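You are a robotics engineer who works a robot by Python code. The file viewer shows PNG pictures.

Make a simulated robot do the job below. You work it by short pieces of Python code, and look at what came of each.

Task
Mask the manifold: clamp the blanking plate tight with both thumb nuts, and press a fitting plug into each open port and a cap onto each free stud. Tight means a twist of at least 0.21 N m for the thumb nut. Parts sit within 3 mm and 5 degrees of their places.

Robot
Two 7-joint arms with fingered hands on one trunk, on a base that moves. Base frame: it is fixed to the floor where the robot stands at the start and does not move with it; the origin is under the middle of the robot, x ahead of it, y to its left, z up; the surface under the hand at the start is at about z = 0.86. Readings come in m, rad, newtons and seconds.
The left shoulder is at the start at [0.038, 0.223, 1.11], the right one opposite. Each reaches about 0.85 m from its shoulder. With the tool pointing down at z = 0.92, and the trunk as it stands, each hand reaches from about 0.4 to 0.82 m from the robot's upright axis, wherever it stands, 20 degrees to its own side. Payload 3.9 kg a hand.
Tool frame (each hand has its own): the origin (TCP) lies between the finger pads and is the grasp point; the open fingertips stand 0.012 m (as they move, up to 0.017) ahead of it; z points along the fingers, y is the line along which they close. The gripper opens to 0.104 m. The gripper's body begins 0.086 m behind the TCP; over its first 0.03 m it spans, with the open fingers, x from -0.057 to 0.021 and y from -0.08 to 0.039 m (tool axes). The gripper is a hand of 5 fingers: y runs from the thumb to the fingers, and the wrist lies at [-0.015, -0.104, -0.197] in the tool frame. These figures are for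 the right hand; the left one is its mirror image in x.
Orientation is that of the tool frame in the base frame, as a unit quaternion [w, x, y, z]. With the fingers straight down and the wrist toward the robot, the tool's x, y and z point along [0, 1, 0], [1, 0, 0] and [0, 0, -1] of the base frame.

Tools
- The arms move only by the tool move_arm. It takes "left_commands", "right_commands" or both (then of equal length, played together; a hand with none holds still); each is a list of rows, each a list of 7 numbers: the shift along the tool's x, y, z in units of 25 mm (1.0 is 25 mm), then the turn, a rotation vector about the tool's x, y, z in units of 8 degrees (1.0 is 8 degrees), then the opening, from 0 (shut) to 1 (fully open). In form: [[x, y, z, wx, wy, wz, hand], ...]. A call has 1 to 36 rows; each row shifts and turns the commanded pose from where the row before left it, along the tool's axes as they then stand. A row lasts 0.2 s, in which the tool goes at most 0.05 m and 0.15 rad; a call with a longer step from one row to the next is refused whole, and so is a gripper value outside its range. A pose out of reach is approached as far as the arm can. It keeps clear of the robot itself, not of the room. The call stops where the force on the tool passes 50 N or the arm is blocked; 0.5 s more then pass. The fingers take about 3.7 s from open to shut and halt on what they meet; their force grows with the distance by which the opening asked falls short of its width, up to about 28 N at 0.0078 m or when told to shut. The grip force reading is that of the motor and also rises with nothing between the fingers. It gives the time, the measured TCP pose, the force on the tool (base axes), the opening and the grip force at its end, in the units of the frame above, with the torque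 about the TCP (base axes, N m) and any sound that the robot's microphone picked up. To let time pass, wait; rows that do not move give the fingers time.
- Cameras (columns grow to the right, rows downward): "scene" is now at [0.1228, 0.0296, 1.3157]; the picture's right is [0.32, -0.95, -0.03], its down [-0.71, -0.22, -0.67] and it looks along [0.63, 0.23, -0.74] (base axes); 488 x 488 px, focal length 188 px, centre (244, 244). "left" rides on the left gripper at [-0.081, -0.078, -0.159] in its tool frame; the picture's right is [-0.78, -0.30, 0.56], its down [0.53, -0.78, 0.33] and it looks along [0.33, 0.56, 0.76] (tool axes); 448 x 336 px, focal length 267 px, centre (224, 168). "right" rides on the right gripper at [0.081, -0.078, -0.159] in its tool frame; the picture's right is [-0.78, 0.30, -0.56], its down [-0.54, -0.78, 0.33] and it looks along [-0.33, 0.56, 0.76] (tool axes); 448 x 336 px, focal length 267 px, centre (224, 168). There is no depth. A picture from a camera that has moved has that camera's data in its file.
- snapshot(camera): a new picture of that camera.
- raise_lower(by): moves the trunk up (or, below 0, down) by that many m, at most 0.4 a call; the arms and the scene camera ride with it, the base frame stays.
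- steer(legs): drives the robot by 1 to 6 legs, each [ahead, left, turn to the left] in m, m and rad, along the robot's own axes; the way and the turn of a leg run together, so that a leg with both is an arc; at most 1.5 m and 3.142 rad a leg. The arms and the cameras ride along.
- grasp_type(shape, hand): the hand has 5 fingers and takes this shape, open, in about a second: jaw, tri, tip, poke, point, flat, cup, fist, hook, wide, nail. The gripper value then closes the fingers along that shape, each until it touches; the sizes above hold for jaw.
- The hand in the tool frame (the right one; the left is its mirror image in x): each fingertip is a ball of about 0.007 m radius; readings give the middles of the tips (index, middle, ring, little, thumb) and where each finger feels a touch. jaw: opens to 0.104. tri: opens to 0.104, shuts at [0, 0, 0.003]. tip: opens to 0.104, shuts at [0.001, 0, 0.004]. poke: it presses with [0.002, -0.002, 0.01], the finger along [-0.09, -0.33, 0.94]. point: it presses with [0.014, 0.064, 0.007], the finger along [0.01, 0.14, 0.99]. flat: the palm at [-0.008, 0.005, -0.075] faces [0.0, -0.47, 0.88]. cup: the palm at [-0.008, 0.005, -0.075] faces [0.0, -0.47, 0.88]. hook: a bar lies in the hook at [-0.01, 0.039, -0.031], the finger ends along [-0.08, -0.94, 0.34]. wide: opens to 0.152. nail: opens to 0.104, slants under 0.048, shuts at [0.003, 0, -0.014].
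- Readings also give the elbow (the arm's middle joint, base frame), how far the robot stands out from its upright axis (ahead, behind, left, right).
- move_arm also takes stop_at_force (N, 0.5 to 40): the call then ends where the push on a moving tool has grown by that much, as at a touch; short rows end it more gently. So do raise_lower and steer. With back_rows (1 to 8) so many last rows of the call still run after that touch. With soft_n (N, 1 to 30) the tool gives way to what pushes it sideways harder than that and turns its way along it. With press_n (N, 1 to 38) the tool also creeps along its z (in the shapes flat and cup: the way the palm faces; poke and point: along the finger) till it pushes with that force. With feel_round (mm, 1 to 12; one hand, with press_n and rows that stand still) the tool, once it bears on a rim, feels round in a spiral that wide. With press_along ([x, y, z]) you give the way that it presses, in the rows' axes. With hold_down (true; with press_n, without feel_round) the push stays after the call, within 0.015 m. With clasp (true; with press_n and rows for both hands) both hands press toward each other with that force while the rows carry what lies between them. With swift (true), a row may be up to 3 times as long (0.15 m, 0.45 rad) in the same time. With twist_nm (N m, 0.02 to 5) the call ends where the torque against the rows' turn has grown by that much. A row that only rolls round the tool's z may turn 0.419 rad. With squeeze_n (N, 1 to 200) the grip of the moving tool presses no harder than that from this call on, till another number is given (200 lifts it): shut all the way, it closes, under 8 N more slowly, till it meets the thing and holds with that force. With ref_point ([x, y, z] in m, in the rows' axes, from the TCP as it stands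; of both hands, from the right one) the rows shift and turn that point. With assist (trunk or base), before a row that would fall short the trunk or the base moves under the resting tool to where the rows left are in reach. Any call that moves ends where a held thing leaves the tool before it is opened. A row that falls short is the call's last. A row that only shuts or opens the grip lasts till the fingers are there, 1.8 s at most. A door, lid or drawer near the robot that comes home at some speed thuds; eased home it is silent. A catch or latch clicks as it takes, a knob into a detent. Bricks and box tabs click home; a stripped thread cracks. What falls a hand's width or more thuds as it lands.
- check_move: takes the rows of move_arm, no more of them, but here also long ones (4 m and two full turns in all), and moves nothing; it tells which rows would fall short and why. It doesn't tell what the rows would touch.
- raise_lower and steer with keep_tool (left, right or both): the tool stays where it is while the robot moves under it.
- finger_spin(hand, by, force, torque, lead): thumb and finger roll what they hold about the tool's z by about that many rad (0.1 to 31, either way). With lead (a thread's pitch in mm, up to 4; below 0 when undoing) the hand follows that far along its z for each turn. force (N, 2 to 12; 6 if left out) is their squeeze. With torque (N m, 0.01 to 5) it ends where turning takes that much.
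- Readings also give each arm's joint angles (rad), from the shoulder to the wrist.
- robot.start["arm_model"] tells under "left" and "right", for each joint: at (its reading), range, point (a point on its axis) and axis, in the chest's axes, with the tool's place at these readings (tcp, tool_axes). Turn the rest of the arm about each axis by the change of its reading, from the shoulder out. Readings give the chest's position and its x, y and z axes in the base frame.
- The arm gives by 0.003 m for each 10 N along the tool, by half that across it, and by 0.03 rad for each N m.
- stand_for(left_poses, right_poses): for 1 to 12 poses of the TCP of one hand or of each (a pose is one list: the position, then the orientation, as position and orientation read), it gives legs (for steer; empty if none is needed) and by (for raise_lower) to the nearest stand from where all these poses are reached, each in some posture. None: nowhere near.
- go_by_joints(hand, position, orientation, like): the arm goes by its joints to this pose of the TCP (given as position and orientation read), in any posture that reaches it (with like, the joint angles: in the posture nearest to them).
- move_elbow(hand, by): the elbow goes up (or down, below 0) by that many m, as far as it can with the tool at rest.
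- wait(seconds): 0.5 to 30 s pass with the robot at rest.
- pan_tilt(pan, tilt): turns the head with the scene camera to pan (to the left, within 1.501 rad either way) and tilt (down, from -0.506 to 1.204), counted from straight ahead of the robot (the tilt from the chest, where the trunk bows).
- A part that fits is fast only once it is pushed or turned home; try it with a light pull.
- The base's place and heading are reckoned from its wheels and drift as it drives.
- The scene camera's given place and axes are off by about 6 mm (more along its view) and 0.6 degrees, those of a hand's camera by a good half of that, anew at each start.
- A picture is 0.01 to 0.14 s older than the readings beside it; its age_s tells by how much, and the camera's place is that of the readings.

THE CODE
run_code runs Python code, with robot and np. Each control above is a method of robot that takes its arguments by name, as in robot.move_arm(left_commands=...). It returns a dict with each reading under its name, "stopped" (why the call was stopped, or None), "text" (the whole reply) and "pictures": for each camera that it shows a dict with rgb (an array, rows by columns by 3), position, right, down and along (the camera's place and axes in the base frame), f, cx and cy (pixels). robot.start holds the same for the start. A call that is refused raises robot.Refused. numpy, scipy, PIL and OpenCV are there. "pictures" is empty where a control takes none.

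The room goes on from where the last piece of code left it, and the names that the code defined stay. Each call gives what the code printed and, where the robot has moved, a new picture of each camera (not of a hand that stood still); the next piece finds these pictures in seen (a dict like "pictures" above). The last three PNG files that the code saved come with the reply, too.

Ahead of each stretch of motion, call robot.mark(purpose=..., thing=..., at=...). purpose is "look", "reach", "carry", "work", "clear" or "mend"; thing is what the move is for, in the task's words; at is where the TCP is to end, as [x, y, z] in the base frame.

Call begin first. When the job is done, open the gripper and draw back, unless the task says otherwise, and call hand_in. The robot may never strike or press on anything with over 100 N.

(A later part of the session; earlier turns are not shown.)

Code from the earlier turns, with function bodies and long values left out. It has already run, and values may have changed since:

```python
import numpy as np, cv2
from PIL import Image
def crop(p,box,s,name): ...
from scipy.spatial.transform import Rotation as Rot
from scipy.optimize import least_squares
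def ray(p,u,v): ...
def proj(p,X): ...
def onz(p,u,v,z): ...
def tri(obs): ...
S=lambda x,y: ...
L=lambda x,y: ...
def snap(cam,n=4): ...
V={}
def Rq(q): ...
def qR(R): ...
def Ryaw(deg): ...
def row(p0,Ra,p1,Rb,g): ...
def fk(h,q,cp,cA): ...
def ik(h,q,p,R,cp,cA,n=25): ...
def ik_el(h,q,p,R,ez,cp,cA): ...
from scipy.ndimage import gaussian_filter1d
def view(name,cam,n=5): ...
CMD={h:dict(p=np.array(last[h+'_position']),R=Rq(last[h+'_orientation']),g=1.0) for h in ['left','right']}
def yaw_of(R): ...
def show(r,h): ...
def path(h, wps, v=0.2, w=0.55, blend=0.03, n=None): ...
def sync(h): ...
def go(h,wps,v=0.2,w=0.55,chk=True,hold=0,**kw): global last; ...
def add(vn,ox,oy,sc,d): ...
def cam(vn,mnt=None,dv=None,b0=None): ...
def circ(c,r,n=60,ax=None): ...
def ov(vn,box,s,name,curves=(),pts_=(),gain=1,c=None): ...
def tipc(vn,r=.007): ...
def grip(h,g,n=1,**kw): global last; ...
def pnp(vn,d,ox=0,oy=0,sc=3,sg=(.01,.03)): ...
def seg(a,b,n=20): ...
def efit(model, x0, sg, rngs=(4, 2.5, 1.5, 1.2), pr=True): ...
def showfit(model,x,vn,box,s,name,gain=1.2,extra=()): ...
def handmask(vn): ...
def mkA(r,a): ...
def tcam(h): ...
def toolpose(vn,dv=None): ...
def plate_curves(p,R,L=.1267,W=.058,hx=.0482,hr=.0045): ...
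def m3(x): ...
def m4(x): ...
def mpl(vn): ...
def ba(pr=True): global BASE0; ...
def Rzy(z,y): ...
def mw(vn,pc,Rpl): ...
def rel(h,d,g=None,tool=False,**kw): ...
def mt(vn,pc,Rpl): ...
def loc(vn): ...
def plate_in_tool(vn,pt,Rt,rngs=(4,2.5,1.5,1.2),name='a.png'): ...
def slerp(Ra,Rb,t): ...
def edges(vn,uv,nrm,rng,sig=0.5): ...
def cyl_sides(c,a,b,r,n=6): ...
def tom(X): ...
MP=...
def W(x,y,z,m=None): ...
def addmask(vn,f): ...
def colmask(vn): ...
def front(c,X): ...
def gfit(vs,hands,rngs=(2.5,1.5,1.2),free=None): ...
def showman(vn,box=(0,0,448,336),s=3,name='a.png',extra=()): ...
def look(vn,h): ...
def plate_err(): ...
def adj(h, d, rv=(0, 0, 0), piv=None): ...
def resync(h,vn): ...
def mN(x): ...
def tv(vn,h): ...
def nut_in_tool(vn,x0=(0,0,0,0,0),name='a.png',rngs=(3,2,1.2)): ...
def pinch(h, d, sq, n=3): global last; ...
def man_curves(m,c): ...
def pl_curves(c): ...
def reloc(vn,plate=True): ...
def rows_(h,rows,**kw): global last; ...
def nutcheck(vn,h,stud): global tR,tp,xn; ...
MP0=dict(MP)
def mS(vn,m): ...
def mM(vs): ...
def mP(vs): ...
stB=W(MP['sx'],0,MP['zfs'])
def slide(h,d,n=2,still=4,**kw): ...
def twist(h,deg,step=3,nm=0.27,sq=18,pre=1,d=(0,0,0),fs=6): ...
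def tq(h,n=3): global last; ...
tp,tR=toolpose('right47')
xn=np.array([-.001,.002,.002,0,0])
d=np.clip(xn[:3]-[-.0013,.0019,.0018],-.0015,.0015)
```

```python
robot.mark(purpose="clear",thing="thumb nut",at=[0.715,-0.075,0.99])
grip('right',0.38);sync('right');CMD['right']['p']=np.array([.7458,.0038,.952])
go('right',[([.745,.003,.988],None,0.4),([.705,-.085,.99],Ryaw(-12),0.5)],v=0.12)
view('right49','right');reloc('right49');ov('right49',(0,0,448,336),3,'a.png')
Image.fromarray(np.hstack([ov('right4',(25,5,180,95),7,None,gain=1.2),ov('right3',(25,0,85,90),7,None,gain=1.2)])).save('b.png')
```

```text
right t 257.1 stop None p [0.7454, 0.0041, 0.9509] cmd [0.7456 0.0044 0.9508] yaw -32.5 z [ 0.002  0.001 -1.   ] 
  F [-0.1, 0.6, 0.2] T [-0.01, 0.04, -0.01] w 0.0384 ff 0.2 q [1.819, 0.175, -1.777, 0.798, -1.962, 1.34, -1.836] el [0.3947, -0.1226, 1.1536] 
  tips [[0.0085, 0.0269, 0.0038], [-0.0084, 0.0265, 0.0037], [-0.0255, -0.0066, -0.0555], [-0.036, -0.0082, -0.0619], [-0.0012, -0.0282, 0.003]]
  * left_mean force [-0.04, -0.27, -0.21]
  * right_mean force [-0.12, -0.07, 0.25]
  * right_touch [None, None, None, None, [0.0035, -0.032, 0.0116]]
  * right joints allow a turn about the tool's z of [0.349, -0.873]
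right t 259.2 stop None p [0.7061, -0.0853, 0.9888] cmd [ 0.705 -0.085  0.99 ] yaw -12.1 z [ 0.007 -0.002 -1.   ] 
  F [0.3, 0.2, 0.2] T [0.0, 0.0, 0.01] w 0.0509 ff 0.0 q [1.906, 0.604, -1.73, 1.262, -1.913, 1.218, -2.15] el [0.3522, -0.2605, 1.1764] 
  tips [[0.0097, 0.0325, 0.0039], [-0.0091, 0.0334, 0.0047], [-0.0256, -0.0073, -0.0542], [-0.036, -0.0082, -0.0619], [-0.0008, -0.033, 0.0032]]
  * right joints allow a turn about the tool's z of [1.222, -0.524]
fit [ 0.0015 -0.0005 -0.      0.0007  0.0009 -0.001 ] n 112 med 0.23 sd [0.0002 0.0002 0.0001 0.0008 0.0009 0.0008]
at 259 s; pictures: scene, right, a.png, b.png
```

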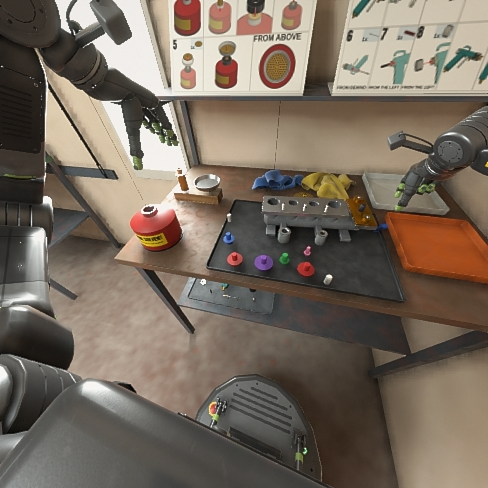

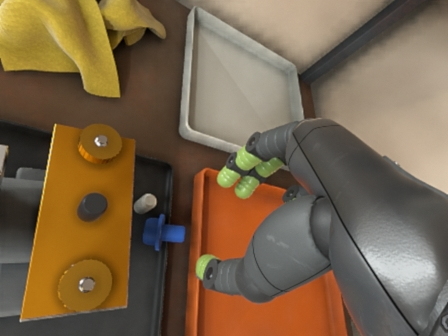

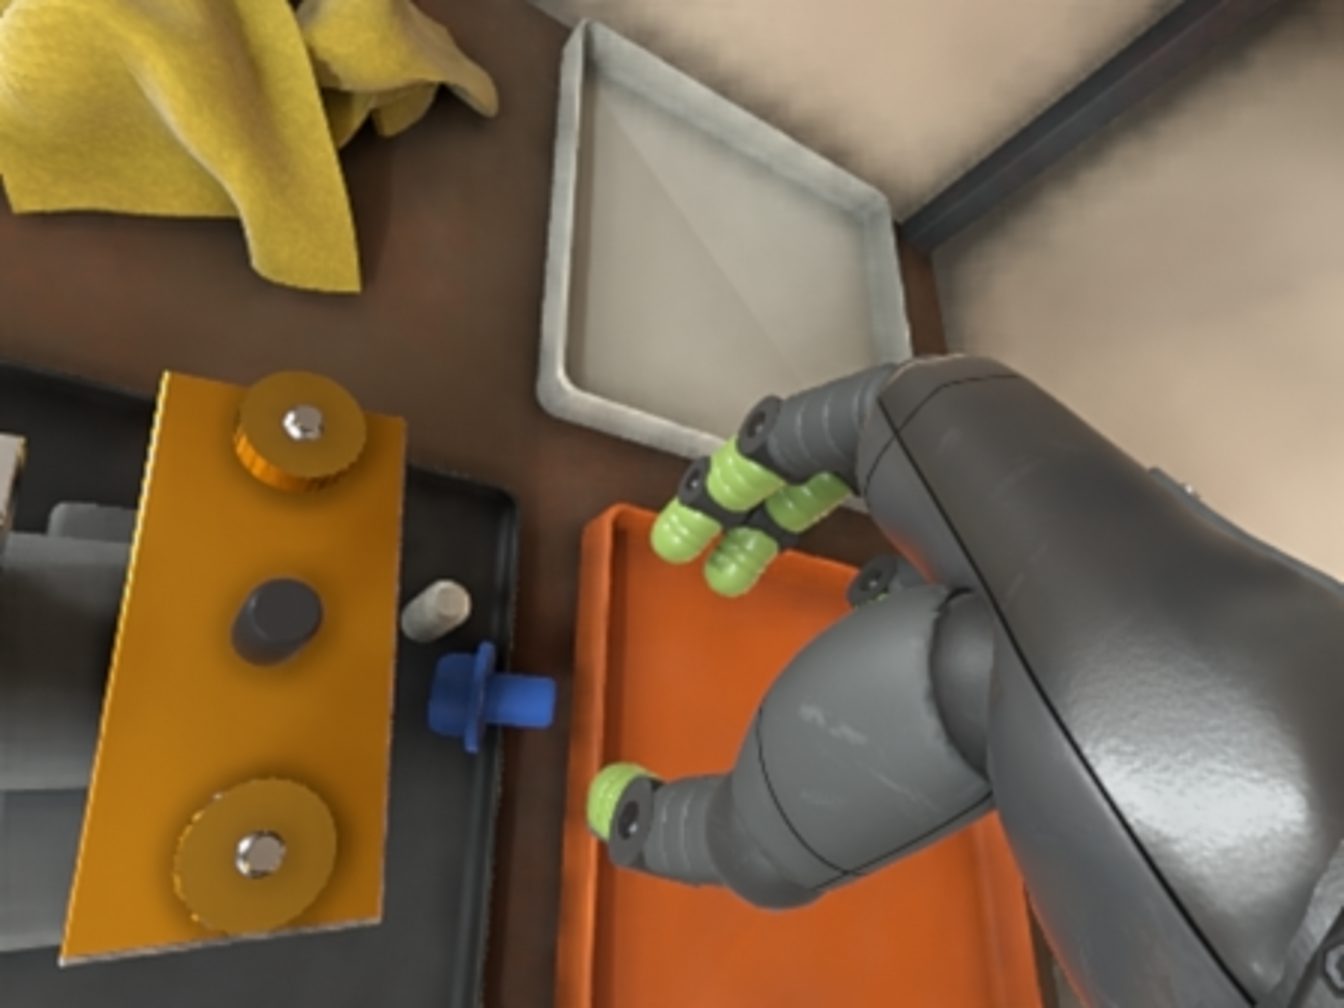

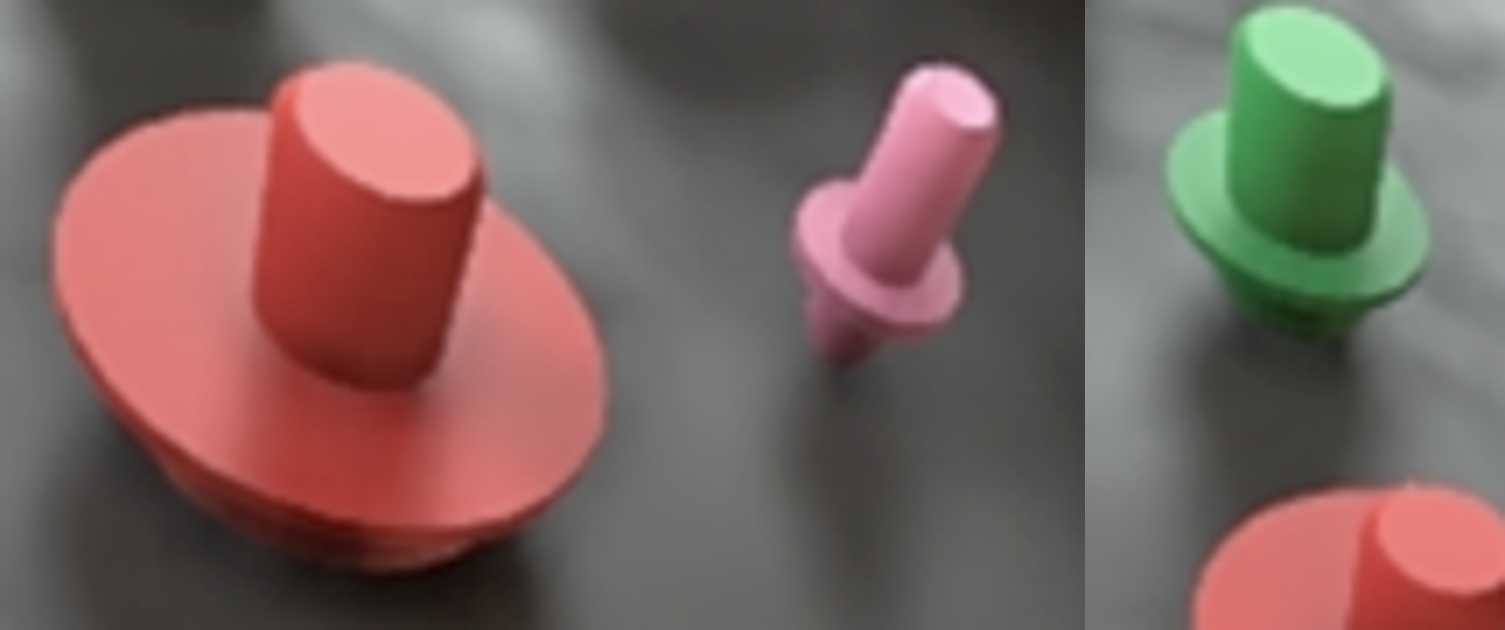

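```python
def hidden(c,X,a,b,r):
    # is X behind the cylinder a-b (radius r) as seen from c
    a=np.array(a);b=np.array(b);L=np.linalg.norm(b-a);ax=(b-a)/L;d=c['position']-X;d/=np.linalg.norm(d,axis=1)[:,None]
    P=X[:,None,:]+np.arange(.0008,.06,.0005)[None,:,None]*d[:,None,:]-a;t=P@ax
    return ((t>0)&(t<L)&(np.linalg.norm(P-t[...,None]*ax,axis=-1)<r)).any(1)
def plug_m(vn,c,p,ax,fr,sr,sh,br=None):
    ax=np.array(ax)/np.linalg.norm(ax);p=np.array(p);top=p+ax*sh;out=[]
    F=circ(p,fr,48,ax=ax);d=c['position']-p;near=(F-p)@d>0
    out.append((F-np.outer(near,ax)*.0015*(d@ax>0),~hidden(c,F,p,top,sr+.0012)))
    T=circ(top-ax*.0005,sr-.0002,24,ax=ax);out.append((T,(T-top)@(d-ax*(d@ax))<0))
    out+=[(X,None) for X in cyl_sides(c,p,top,sr,8)]
    if br: out+=[(X,~hidden(c,X,p-ax*.002,p,fr+.001)) for X in cyl_sides(c,p-ax*.002,p-ax*.012,br,6)]
    return [(vn,c,X,mk) for X,mk in out]
def cap_m(vn,c,top,ax,r,h):
    ax=np.array(ax)/np.linalg.norm(ax);top=np.array(top);b=top-ax*h;d=c['position']-top;dp=d-ax*(d@ax)
    T=circ(top-ax*.0007,r-.0003,24,ax=ax);B=circ(b,r,24,ax=ax)
    return [(vn,c,X,mk) for X,mk in [(T,(T-top)@dp<0),(B,(B-b)@dp>0)]+[(X,None) for X in cyl_sides(c,b,top,r,8)]]
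PL={}
for k,vs,xy,fr,sr in [('red2',['right2','right3','right4'],(.471,.114),.024,.008),('pink',['right2','right3','right4'],(.531,.120),.009,.005),('grn',['right2','right3'],(.483,.177),.014,.008),('blue1',['right35','right36','right37'],(.5066,.3642),.019,.008),('red1',['right35','right36'],(.4373,.3141),.024,.008)]:
    m=lambda x:sum([plug_m(v,cam(v),x[:3],[0,0,1],*x[3:]) for v in vs],[])
    print(k,end=' ');PL[k]=efit(m,[*xy,.881,fr,sr,.02],[.002]*6,rngs=(2.5,1.5,1.2))
    if k=='red2': im1=showfit(m,PL[k],'right4',(25,5,125,105),6,None)
    if k=='blue1': im2=showfit(m,PL[k],'right36',(95,135,195,235),6,None)
for k,vs,xy in [('cap2',['right2','right3','right4'],(.4617,.0573)),('cap1',['right35','right36'],(.604,.4053)),('cap3',['right19','right20','right49'],(.742,-.0615))]:
    m=lambda x:sum([cap_m(v,cam(v),x[:3],[0,0,1],*x[3:]) for v in vs],[])
    print(k,end=' ');PL[k]=efit(m,[*xy,.889,.007,.025],[.002]*5,rngs=(3,2,1.5,1.2))
    if k=='cap2': im3=showfit(m,PL[k],'right4',(70,110,120,160),12,None)
    if k=='cap3': im4=showfit(m,PL[k],'right49',(120,180,170,230),12,None)
Image.fromarray(np.vstack([np.hstack([im1,im2]),np.hstack([im3,im4])])).save('a.png')
a=tri([(cam('right49'),484/3,698/3),(cam('right19'),604/3,585/3),(cam('right20'),740/3,406/3)]);b=tri([(cam('right49'),555/3,703/3),(cam('right19'),660/3,593/3),(cam('right11'),100+817/5,110+439/5)]);print(a,b)
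```

```text
red2 fit [0.4699 0.1135 0.8807 0.0223 0.0076 0.022 ] n 215 med 0.36 sd [0.0001 0.0001 0.0002 0.     0.     0.0001]
pink fit [0.5293 0.119  0.8819 0.0093 0.0053 0.021 ] n 186 med 0.29 sd [0.0001 0.0001 0.0002 0.0001 0.0001 0.0002]
grn fit [0.482  0.1762 0.881  0.0134 0.0079 0.0218] n 98 med 0.17 sd [0.0001 0.0002 0.0003 0.0001 0.0001 0.0002]
blue1 fit [0.5061 0.3637 0.8796 0.0179 0.0075 0.0248] n 173 med 0.34 sd [0.0003 0.     0.0006 0.0001 0.     0.0003]
red1 fit [0.4371 0.3135 0.8827 0.0223 0.0078 0.0186] n 83 med 0.18 sd [0.0001 0.0003 0.0013 0.0001 0.     0.0005]
cap2 fit [0.46   0.0548 0.8882 0.0072 0.0193] n 103 med 0.49 sd [0.0001 0.0001 0.0003 0.     0.0004]
cap1 fit [0.6037 0.406  0.8912 0.0075 0.0273] n 80 med 0.31 sd [0.0004 0.0001 0.0004 0.0001 0.0003]
cap3 fit [ 0.7379 -0.0586  0.8917  0.0065  0.0244] n 94 med 0.26 sd [0.0002 0.0001 0.0003 0.0001 0.0004]
(array([ 0.7138, -0.0805,  0.8802]), [array([ 0. , -0.1]), array([0.1, 0.2]), array([-0.2, -0.1])]) (array([ 0.7147, -0.1   ,  0.8932]), [array([-0.9,  0.2]), array([0.5, 0.2]), array([ 0.3, -0.5])])
at 259 s; pictures: a.png
```

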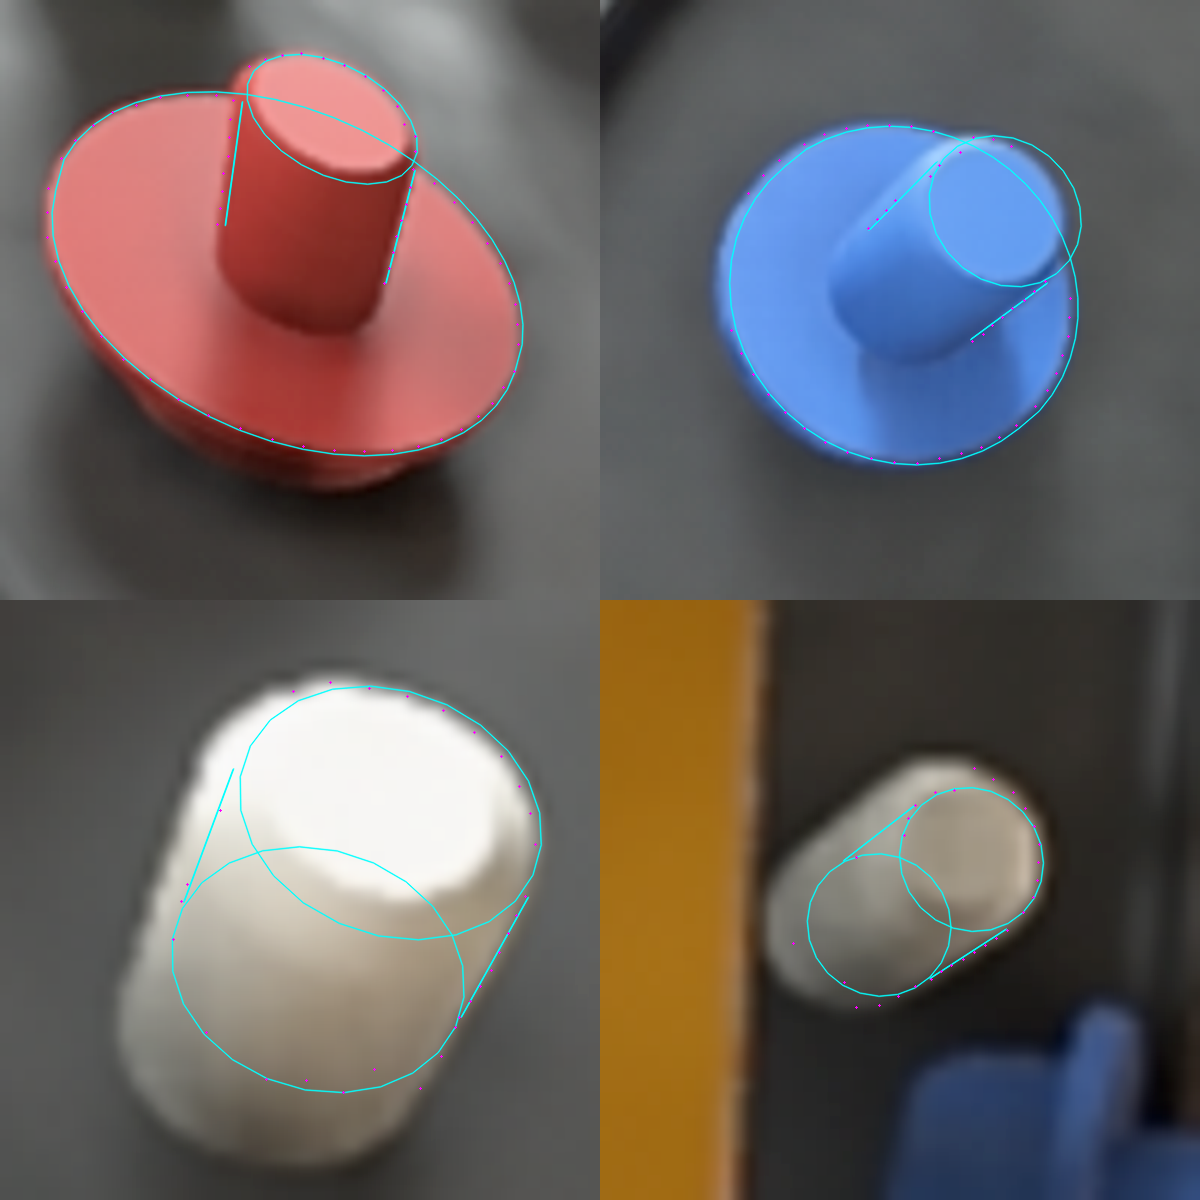

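```python
TH=np.radians(np.arange(0,360,1.));ND=np.c_[np.cos(TH),np.sin(TH)]
def score(im,col):
    r,g,b=[im[...,k] for k in range(3)];s=r+g+b+30
    return {'red':(r-np.maximum(g,b))/s-.5*abs(g-b)/s,'pink':(np.minimum(r,b+25)-g-12)/s*1.0,'blue':(b-r)/s,'grn':(g-r)/s,'yel':(np.minimum(r,g)-b)/s,'cap':np.minimum(np.minimum(r,g),b)/255.}[col]
def parts(p,ax,prof):
    ax=np.array(ax,float)/np.linalg.norm(ax);U=circ([0,0,0],1,40,ax=ax+[1e-6,0,0])
    return [np.concatenate([p+ax*h+r*U for h,r in part]) for part in prof]
def sdist(c,P,uv): return np.min([((uv@ND.T)-(proj(c,X)@ND.T).max(0)).max(1) for X in P],0)
def plugprof(fr,sr,sh=.0215,bl=.017):
    br=fr-.0042;return [[(0,sr),(sh-.001,sr),(sh,sr-.001)],[(0,fr-.0004),(-.0005,fr),(-.0022,fr),(-.0027,fr-.0004)],[(-.002,br),(-bl+.003,br-.0008),(-bl,br-.002)]]
def capprof(r=.0078,h=.0265): return [[(0,r-.0022),(-.0012,r-.0008),(-.003,r),(-h,r)]]
def contour(vn,c,P,col,pad=6):
    im=V[vn]['f32'];sc=score(im,col);uv=np.concatenate([proj(c,X) for X in P])
    x0,y0=np.maximum(uv.min(0)-pad-3,0).astype(int);x1,y1=np.minimum(uv.max(0)+pad+3,im.shape[1::-1]).astype(int)
    yy,xx=np.mgrid[y0:y1,x0:x1];sd=sdist(c,P,np.c_[xx.ravel(),yy.ravel()]+.5).reshape(xx.shape);s=sc[y0:y1,x0:x1]
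    thr=.5*(np.percentile(s[sd<-1.5],35)+np.median(s[sd>2.5]))
    big=cv2.resize(s.astype(np.float32),None,fx=4,fy=4,interpolation=cv2.INTER_CUBIC)
    cs,_=cv2.findContours((big>thr).astype(np.uint8),cv2.RETR_EXTERNAL,cv2.CHAIN_APPROX_NONE);out=[]
    for k in cs:
        if len(k)<30: continue
        q=gaussian_filter1d((k[:,0,:]+.5)/4+[x0,y0],4,axis=0,mode='wrap');t=np.gradient(q,axis=0);n=np.c_[t[:,1],-t[:,0]];n/=np.linalg.norm(n,axis=1)[:,None]+1e-9
        q,n=q[::4],n[::4];e,ok=edges(vn,q,n,1.0);out.append(np.where(ok[:,None],e,q))
    q=np.concatenate(out);ok=(q[:,0]>x0+1.5)&(q[:,0]<x1-1.5)&(q[:,1]>y0+1.5)&(q[:,1]<y1-1.5)&(abs(sdist(c,P,q))<pad)
    if V[vn]['cam']!='scene': ok&=occl(vn)[np.clip(q[:,1],0,335).astype(int),np.clip(q[:,0],0,447).astype(int)]==0
    return q[ok]
def occl(vn):
    v=V[vn];im=v['f32'];r,g,b=[im[...,k] for k in range(3)]
    M=cv2.dilate(cv2.morphologyEx(((g>b*1.25)&(g>r*1.03)&(r>b*1.12)&(g>45)).astype(np.uint8),cv2.MORPH_OPEN,np.ones((3,3),np.uint8)),np.ones((4,4),np.uint8))
    th=proj(tcam(v['cam']),v['tips'])[4];s=1 if v['cam']=='right' else -1
    poly=[(th[0]+s*a,th[1]+b_) for a,b_ in [(100,60),(45,52),(25,40),(-6,24),(-8,0),(8,-10),(26,-8),(34,-30),(55,-50),(100,-60)]]
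    cv2.fillPoly(M,[np.array(poly,np.int32)],1);return M
def sfit(vcs,col,model,x0,sg,pads=(7,3),pr=True):
    x0=np.array(x0,float);x=x0.copy();sg=np.array(sg,float)
    for pad in pads:
        Q=[contour(vn,c,model(x),col,pad) for vn,c in vcs];sc=.3 if pad<4 else 1.0
        def ff(x):
            P=model(x);r=np.concatenate([sdist(c,P,q) for (vn,c),q in zip(vcs,Q)]);ff.r=r;r=r/sc;return np.r_[.6*np.sign(r)*np.sqrt(np.log1p(r*r)),(x-x0)/sg]
        s_=least_squares(ff,x,x_scale=sg,diff_step=None,max_nfev=40);x=s_.x
    if pr: print('sfit',x,'n',len(ff.r),'med %.2f'%np.median(abs(ff.r)),'sd',np.sqrt(np.diag(np.linalg.inv(s_.jac.T@s_.jac))))
    sfit.Q=dict(zip([v for v,c in vcs],Q));sfit.P=model(x);sfit.C=dict(vcs);return x
def sshow(vn,name=None,half=40,s=7,extra=(),gain=1.2):
    c=sfit.C[vn];m=proj(c,np.concatenate(sfit.P)).mean(0).astype(int);box=(m[0]-half,m[1]-half,m[0]+half,m[1]+half)
    H=[X[cv2.convexHull(proj(c,X).astype(np.float32),returnPoints=False)[:,0]] for X in sfit.P]
    return ov(vn,box,s,name,H+list(extra),sfit.Q[vn],gain,c=c)
ims=[]
for k,col,vs,fr,sr in [('red2','red',['right2','right3','right4'],.0224,.008),('pink','pink',['right2','right3','right4'],.0094,.005),('grn','grn',['right2','right3'],.0134,.008),('blue1','blue',['right35','right36'],.018,.008),('red1','red',['right36','right35'],.0224,.008),('yel','yel',['right16','right26','right23'],.0115,.0065)]:
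    xy=PL[k][:2] if k in PL else onz(cam('right23'),40+686/5,170+90/5,.9025)[:2]
    print(k,end=' ');PL[k]=sfit([(v,cam(v)) for v in vs],col,lambda x:parts(x[:3],[0,0,1],plugprof(*x[3:])),[*xy,.881,fr,sr,.0215,.017],[.002,.002,.0006,.002,.002,.0006,.001]);ims.append(sshow(vs[-1],s=5))
for k,vs in [('cap2',['right2','right3','right4']),('cap1',['right35','right36']),('cap3',['right20','right49'])]:
    print(k,end=' ');PL[k]=sfit([(v,cam(v)) for v in vs],'cap',lambda x:parts(x[:3],[0,0,1],capprof(*x[3:])),[*PL[k][:2],.8905,.0078,.0265],[.002,.002,.001,.001,.001]);ims.append(sshow(vs[-1],s=5))
Image.fromarray(np.vstack([np.hstack(ims[i:i+3]) for i in(0,3,6)])).save('a.png')
Image.fromarray(np.hstack([ov('right2',(38,62,88,112),12,None,[circ(W(MP['s1x'],MP['s1y'],MP['zs'],MP0),r) for r in(.0095,)]),ov('right1',(72,232,122,282),12,None,[circ(W(MP['s2x'],MP['s2y'],MP['zs'],MP0),r) for r in(.0055,.0075)])])).save('b.png')
```

```text
red2 sfit [0.4699 0.1135 0.8804 0.0226 0.0083 0.0218 0.0166] n 521 med 0.32 sd [0.0001 0.0001 0.0002 0.     0.0002 0.0002 0.0002]
pink sfit [0.5298 0.1194 0.8805 0.0095 0.0054 0.0221 0.0163] n 256 med 0.33 sd [0.0002 0.0001 0.0003 0.0001 0.0001 0.0002 0.0003]
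grn sfit [0.4822 0.1765 0.8807 0.0136 0.0079 0.0218 0.017 ] n 182 med 0.19 sd [0.0001 0.0002 0.0003 0.0001 0.0001 0.0003 0.0003]
blue1 sfit [0.5055 0.3644 0.8801 0.018  0.0082 0.0217 0.017 ] n 297 med 0.41 sd [0.0002 0.0001 0.0005 0.0001 0.0003 0.0005 0.001 ]
red1 sfit [0.4373 0.3132 0.8794 0.0221 0.008  0.0215 0.017 ] n 250 med 0.34 sd [0.0001 0.0002 0.0005 0.0001 0.002  0.0006 0.001 ]
yel sfit [0.7686 0.0027 0.8807 0.0123 0.0076 0.021  0.0163] n 230 med 0.66 sd [0.0002 0.0003 0.0005 0.0001 0.0001 0.0004 0.0005]
cap2 sfit [0.4584 0.054  0.8912 0.0077 0.0263] n 207 med 0.33 sd [0.0001 0.0001 0.0003 0.     0.0006]
cap1 sfit [0.6043 0.4064 0.8913 0.0078 0.0276] n 149 med 0.32 sd [0.0006 0.0001 0.0005 0.0001 0.0003]
cap3 sfit [ 0.7386 -0.0574  0.8912  0.008   0.0271] n 114 med 0.10 sd [0.0002 0.0001 0.0003 0.0001 0.0007]
at 259 s; pictures: a.png, b.png
```

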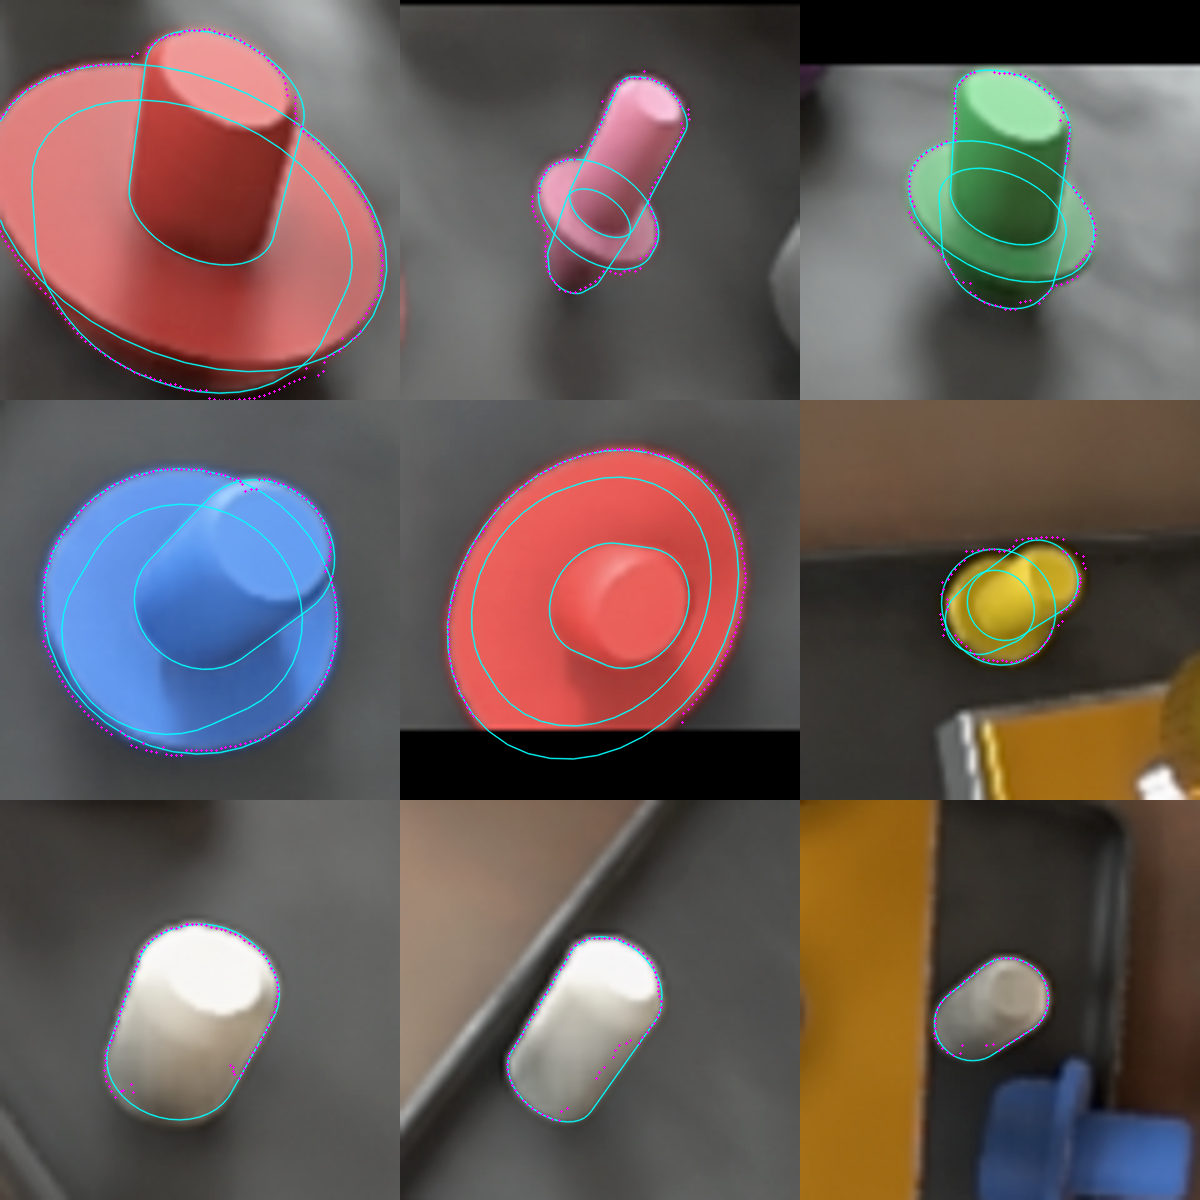

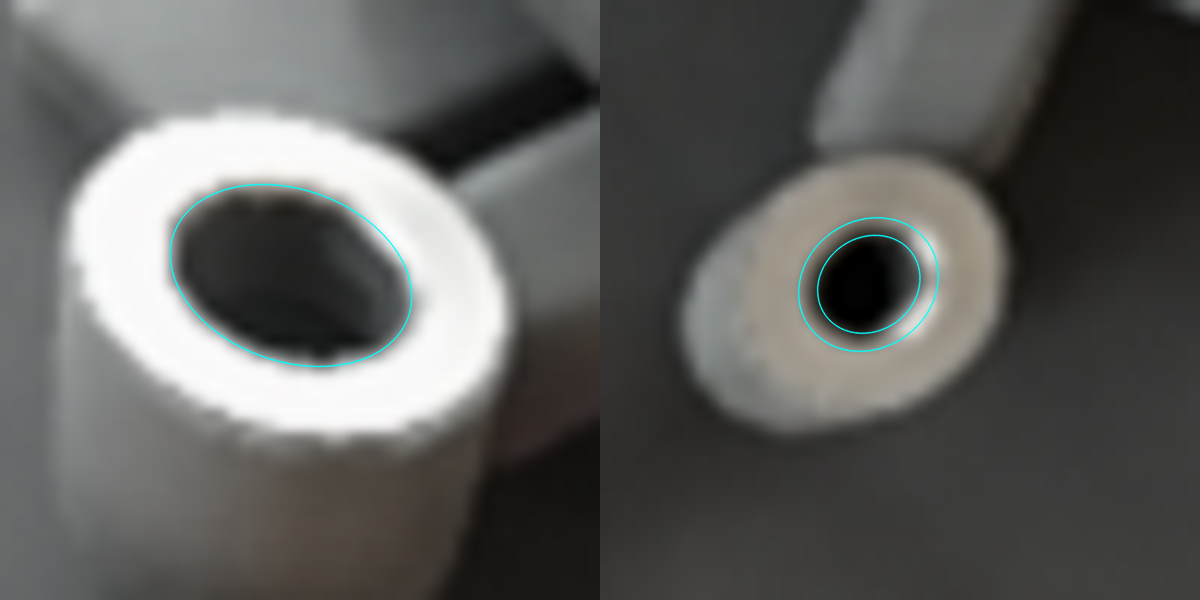

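```python
def boss(vs,k):
    def m(x):
        out=[]
        for i,v in enumerate(vs):
            c=cam(v);p=W(MP[k+'x'],MP[k+'y'],MP['zs'],MP0)+[x[2+2*i],x[3+2*i],0];T=circ(p,x[0]-.0003,40);d=c['position']-p;d[2]=0
            out+=[(v,c,T,(T-p)@d<0),(v,c,circ(p,x[1],30),None)]+[(v,c,X,None) for X in cyl_sides(c,p-[0,0,.03],p,x[0],10)]
        return out
    return m
for k,vs in [('s1',['right2']),('s1',['left0']),('s1',['right1']),('s2',['right2']),('s2',['left0']),('s2',['right3'])]:
    print(k,vs,end=' ');x=efit(boss(vs,k),[MP[k+'R']+.0005,MP[k+'r'],0,0],[.002]*4,rngs=(2.5,1.5,1.2))
for v in ['right23','right29','right30']:
    PL['yel2']=sfit([(v,cam(v))],'yel',lambda x:parts(x[:3],[0,0,1],plugprof(*x[3:])),[*PL['yel'][:2],.8805,.0115,.007,.0218,.0166],[.002,.002,.0002,.002,.002,.0002,.0002])
im1=sshow('right30',half=25,s=12)
m=lambda x:parts(x[:3],[x[3],-np.cos(x[4]),np.sin(x[4])],plugprof(.018,.008,.0218,.0166))
xb=sfit([(v,cam(v)) for v in ['right49','right19','right20']],'blue',m,[.7138,-.0815,.881,.04,.58],[.002]*3+[.1,.1])
Image.fromarray(np.vstack([np.hstack([im1,sshow('right49',half=25,s=12)]),np.hstack([ov('left0',(335,122,385,172),12,None),ov('left0',(398,72,448,122),12,None)])])).save('a.png')
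```

```text
s1 ['right2'] fit [ 0.0175  0.0094  0.     -0.    ] n 69 med 0.15 sd [0.0001 0.0001 0.0001 0.0001]
s1 ['left0'] fit [0.0178 0.009  0.0009 0.0001] n 70 med 0.09 sd [0.0001 0.0001 0.0001 0.0001]
s1 ['right1'] fit [ 0.018   0.0093 -0.0003  0.0001] n 39 med 0.09 sd [0.0001 0.0001 0.0001 0.0001]
s2 ['right2'] fit [ 0.0148  0.0058 -0.0001 -0.0002] n 70 med 0.09 sd [0.0001 0.0001 0.0001 0.0001]
s2 ['left0'] fit [0.0145 0.0061 0.0008 0.0005] n 70 med 0.12 sd [0.0001 0.0001 0.0001 0.0001]
s2 ['right3'] fit [ 0.0148  0.0059  0.0003 -0.0003] n 69 med 0.17 sd [0.0001 0.0001 0.0001 0.0001]
sfit [0.7691 0.0022 0.8805 0.0121 0.0077 0.0218 0.0166] n 79 med 0.26 sd [0.0002 0.0002 0.0002 0.0001 0.0002 0.0002 0.0002]
sfit [0.7695 0.0021 0.8805 0.0123 0.0076 0.0218 0.0166] n 86 med 0.32 sd [0.0001 0.0002 0.0002 0.0001 0.0002 0.0002 0.0002]
sfit [0.7679 0.0025 0.8805 0.0126 0.0074 0.0218 0.0166] n 96 med 0.80 sd [0.0002 0.0002 0.0002 0.0002 0.0002 0.0002 0.0002]
sfit [ 0.7139 -0.0811  0.8806  0.0661  0.4615] n 351 med 0.35 sd [0.0001 0.0001 0.0002 0.005  0.0081]
at 259 s; pictures: a.png
```

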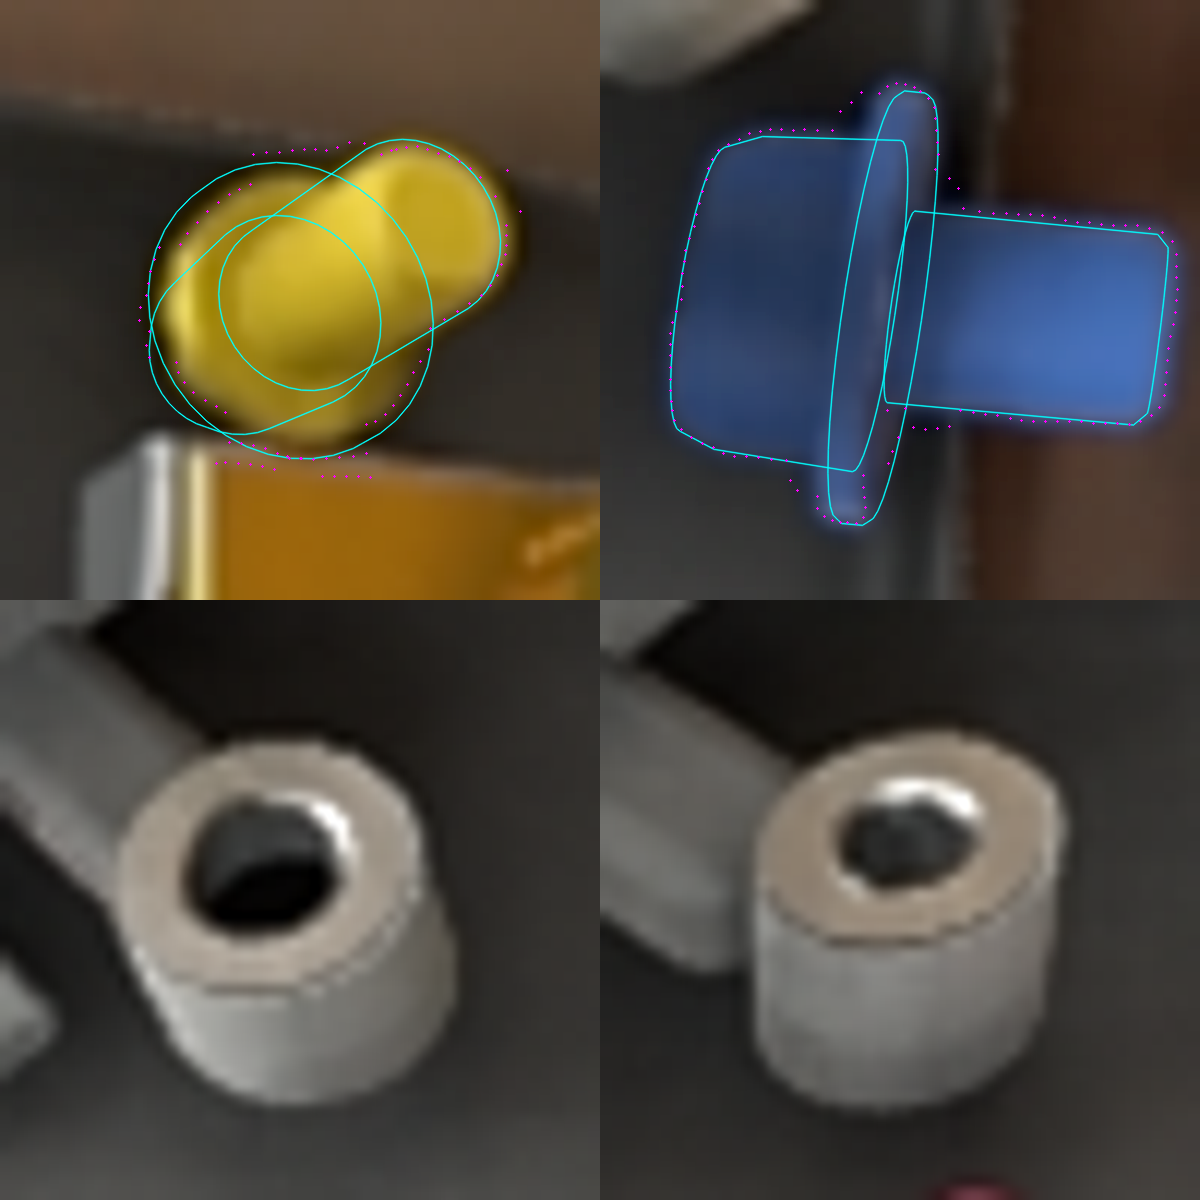

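```python
FR={'red':.0224,'blue':.018,'grn':.0135,'pink':.0094};SR={'red':.008,'blue':.008,'grn':.0079,'pink':.0053}
def prof(col): return capprof(.0078,.027) if col=='cap' else plugprof(FR[col],SR[col],.0218,.0166)
pb=xb[:3];ab=np.array([xb[3],-np.cos(xb[4]),np.sin(xb[4])]);ab/=np.linalg.norm(ab)
yh=np.cross([0,0,1],ab);yh/=np.linalg.norm(yh);yv=np.cross(yh,ab)*np.sign(-np.cross(yh,ab)[2])
y=np.cos(.14)*yh+np.sin(.14)*yv
Rg=Rzy(-ab,y)*Rot.from_euler('y',-25,degrees=True);print(Rg.as_matrix().T)
gp=pb+.0135*ab-Rg.apply([0,0,.0035]);pre=gp-.04*Rg.apply([0,0,1])+[0,.006,0]
P3=W(MP['px'],MP['y3'],MP['zt']);Rpl_=Ryaw(15)*Rot.from_euler('y',-25,degrees=True)
resync('right','right49');C=CMD['right']
print(robot.check_move(right_commands=[row(C['p'],C['R'],pre,Rg,.3),row(pre,Rg,gp,Rg,.3),row(gp,Rg,gp+[0,0,.13],Ryaw(0),.3),row(gp+[0,0,.13],Ryaw(0),P3+[0,0,.05],Rpl_,.3)])['text'][:200])
robot.mark(purpose="reach",thing="blue plug",at=list(gp))
last=robot.grasp_type(shape='tip',hand='right');CMD['right']['g']=1.0
go('right',[(pre,Rg,0.29)],v=0.06,hold=4)
view('right50','right');reloc('right50');tp,tR=toolpose('right50')
xb=sfit([(v,cam(v)) for v in ['right49','right20','right50']],'blue',m,xb,[.002]*3+[.1,.1]);sshow('right50','a.png',half=60,s=7);print(tp)
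```

```text
[[ 0.0689  0.7846  0.6162]
 [ 0.9921  0.011  -0.125 ]
 [-0.1049  0.6199 -0.7776]]
every row is in reach
right fingertips at the last pose, as now bent (base frame): [[0.695, 0.152, 1.001], [0.699, 0.137, 1.009], [0.658, 0.136, 1.069], [0.659, 0.129, 1.08], [0.633, 0.128, 1.006]]
right t 264.7 stop None p [0.718, -0.1134, 0.9207] cmd [ 0.7194 -0.1141  0.9205] yaw 0.5 z [-0.103  0.625 -0.774] 
  F [0.3, -0.1, 0.3] T [0.01, 0.0, -0.01] w 0.0286 ff 0.1 q [1.518, 0.74, -1.354, 0.922, -1.236, 0.934, -2.82] el [0.3331, -0.2909, 1.0745] 
  tips [[-0.0002, 0.0221, 0.0037], [-0.009, -0.003, -0.0472], [-0.0256, -0.0073, -0.0542], [-0.0361, -0.008, -0.0621], [0.0001, -0.0229, 0.0031]]
  * left_mean force [-0.06, -0.12, -0.06]
  * right_mean force [0.06, -0.13, -0.03]
  * right joints allow a turn about the tool's z of [1.222, 0.0]
fit [ 0.0016 -0.0007 -0.0001  0.0011  0.0004 -0.0005] n 86 med 0.2 sd [0.0002 0.0002 0.0002 0.0008 0.0008 0.0008]
sfit [ 0.7142 -0.0811  0.8804  0.0665  0.4522] n 367 med 0.28 sd [0.0001 0.0001 0.0001 0.0042 0.0061]
[ 0.7196 -0.1141  0.9215]
at 265 s; pictures: scene, right, a.png
```

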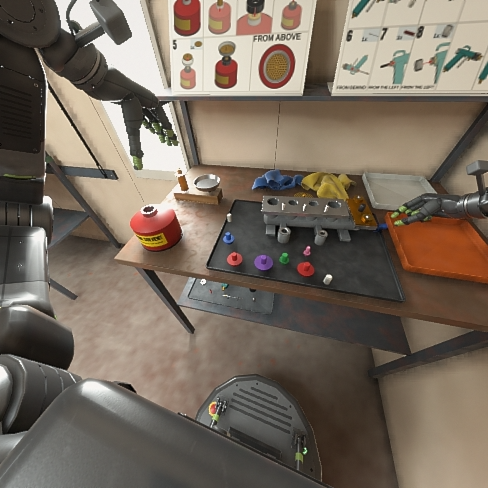

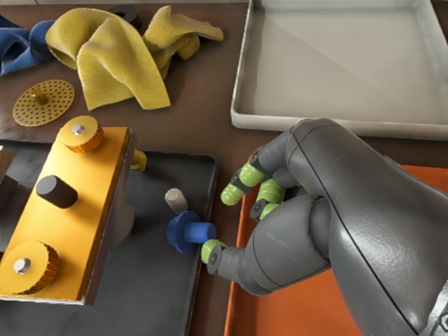

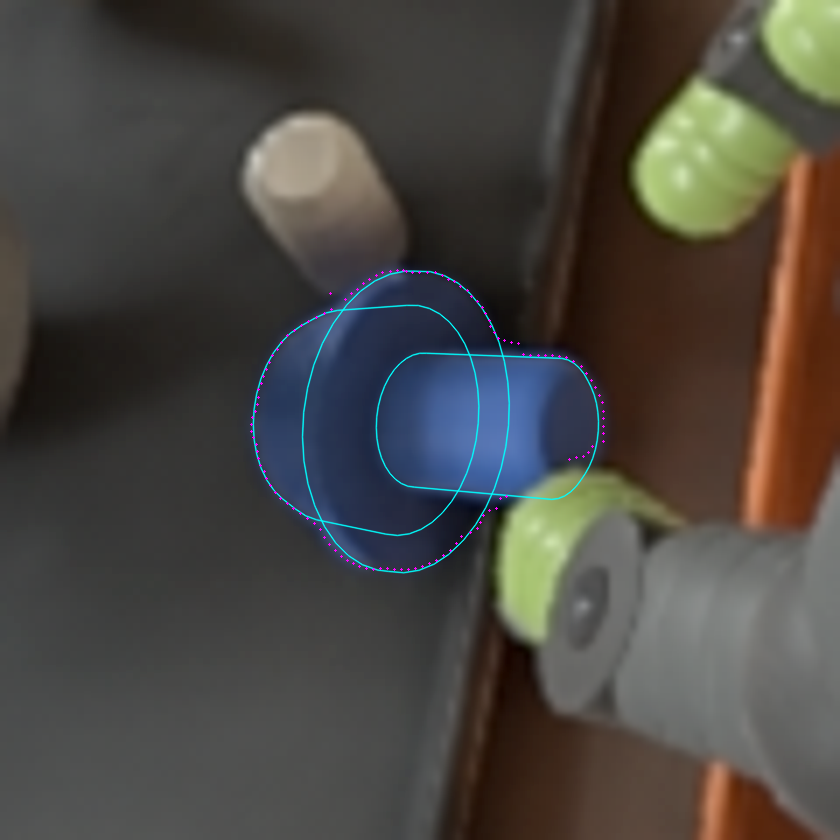

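```python
PC={'right':np.array([-.0002,.001,.0035]),'left':np.array([0,0,.0035])}
pb=xb[:3];ab=np.array([xb[3],-np.cos(xb[4]),np.sin(xb[4])]);ab/=np.linalg.norm(ab)
gp=pb+.0135*ab-Rg.apply(PC['right'])
go('right',[(gp,Rg,0.29)],v=0.05,hold=1)
def in_tool(vn,col,p0,a0,sg=(.002,.002,.002,.06,.06),name='a.png',pads=(7,3)):
    h=V[vn]['cam'];a0=np.array(a0)/-a0[2]
    x=sfit([(vn,tcam(h))],col,lambda x:parts(x[:3],[x[3],x[4],-1],prof(col)),[*p0,a0[0],a0[1]],sg,pads)
    a=np.array([x[3],x[4],-1]);a/=np.linalg.norm(a);t=(.0035-x[2])/a[2];print('  at the tips',x[:3]+a*t,'h %.4f'%t,'axis',a)
    if name: sshow(vn,name,half=55,s=7)
    return x[:3],a
tp,tR=tv('right51','right');po,ao=in_tool('right51','blue',tR.inv().apply(pb-tp),tR.inv().apply(ab),sg=(.001,.001,.001,.03,.03))
```

```text
right t 266.2 stop None p [0.713, -0.0951, 0.8891] cmd [ 0.7145 -0.0953  0.8893] yaw 0.3 z [-0.103  0.622 -0.776] 
  F [0.6, -0.3, -0.6] T [0.0, 0.02, 0.02] w 0.0286 ff 0.1 q [1.464, 0.737, -1.368, 0.977, -1.262, 0.857, -2.786] el [0.3305, -0.2909, 1.0613] 
  tips [[-0.0002, 0.0221, 0.0037], [-0.009, -0.003, -0.0472], [-0.0256, -0.0073, -0.0542], [-0.0361, -0.008, -0.0621], [0.0001, -0.0229, 0.0031]]
  * right joints allow a turn about the tool's z of [1.222, 0.0]
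sfit [ 0.0054  0.0003  0.0145 -0.4847  0.0136] n 142 med 0.24 sd [0.0002 0.0002 0.0005 0.0146 0.007 ]
  at the tips [0.0001 0.0005 0.0035] h 0.0122 axis [-0.4361  0.0122 -0.8998]
at 266 s; pictures: scene, right, a.png
```

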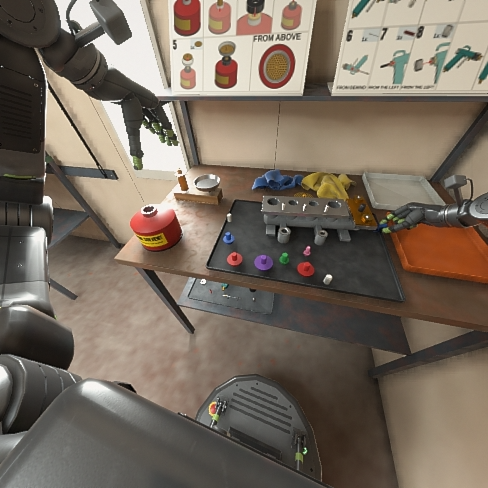

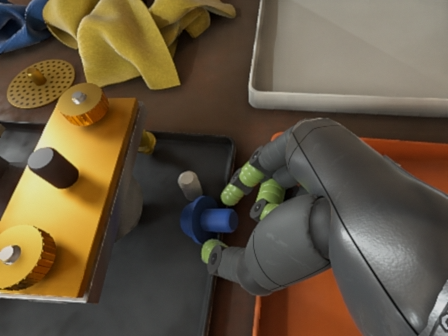

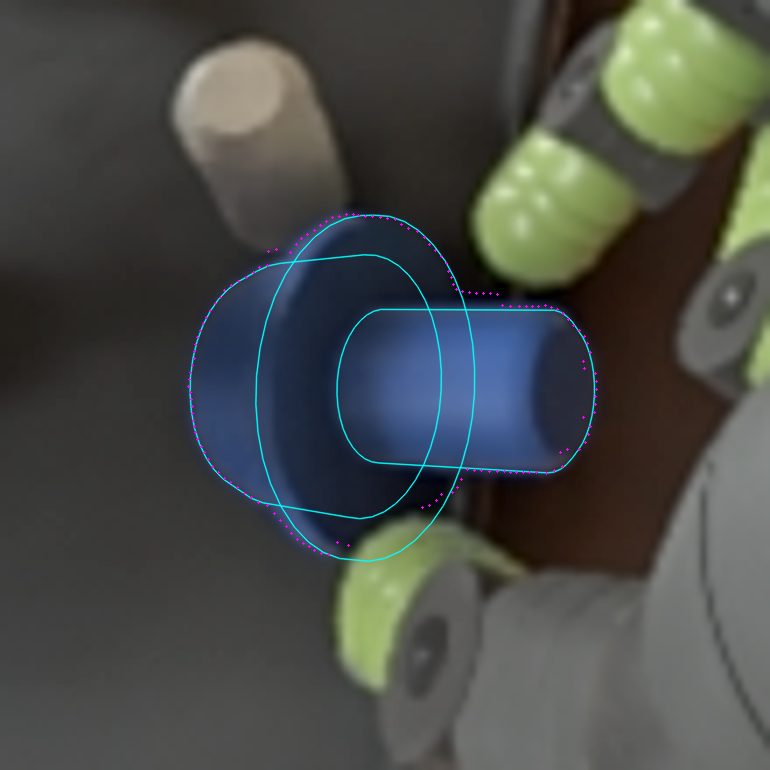

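```python
pinch('right',.001*ao,5)
tp,tR=tv('right52','right');po,ao=in_tool('right52','blue',po-.001*ao,ao)
```

```text
right t 268.1 stop None p [0.714, -0.0946, 0.8908] cmd [ 0.7146 -0.0962  0.8897] yaw 0.5 z [-0.107  0.624 -0.774] 
  F [0.1, -0.4, 0.9] T [-0.03, 0.02, -0.03] w 0.0088 ff 5.3 q [1.464, 0.737, -1.367, 0.976, -1.26, 0.859, -2.787] el [0.3325, -0.2934, 1.0624] 
  tips [[0.002, 0.0102, 0.005], [-0.0088, -0.0033, -0.0543], [-0.025, -0.0071, -0.0612], [-0.0359, -0.0077, -0.0678], [0.0, -0.0162, 0.0034]]
  * left_mean force [-0.32, -0.16, -0.01]
  * right_mean force [0.17, 0.11, 0.49]
  * right_touch [[0.0011, 0.006, 0.0047], None, None, None, [0.0, -0.0097, 0.0035]]
  * right joints allow a turn about the tool's z of [1.222, 0.0]
sfit [ 0.0052 -0.0019  0.0163 -0.4072 -0.0245] n 105 med 0.18 sd [0.0003 0.0003 0.0007 0.0156 0.0108]
  at the tips [-0.     -0.0022  0.0035] h 0.0138 axis [-0.377  -0.0227 -0.9259]
at 268 s; pictures: scene, right, a.png
```

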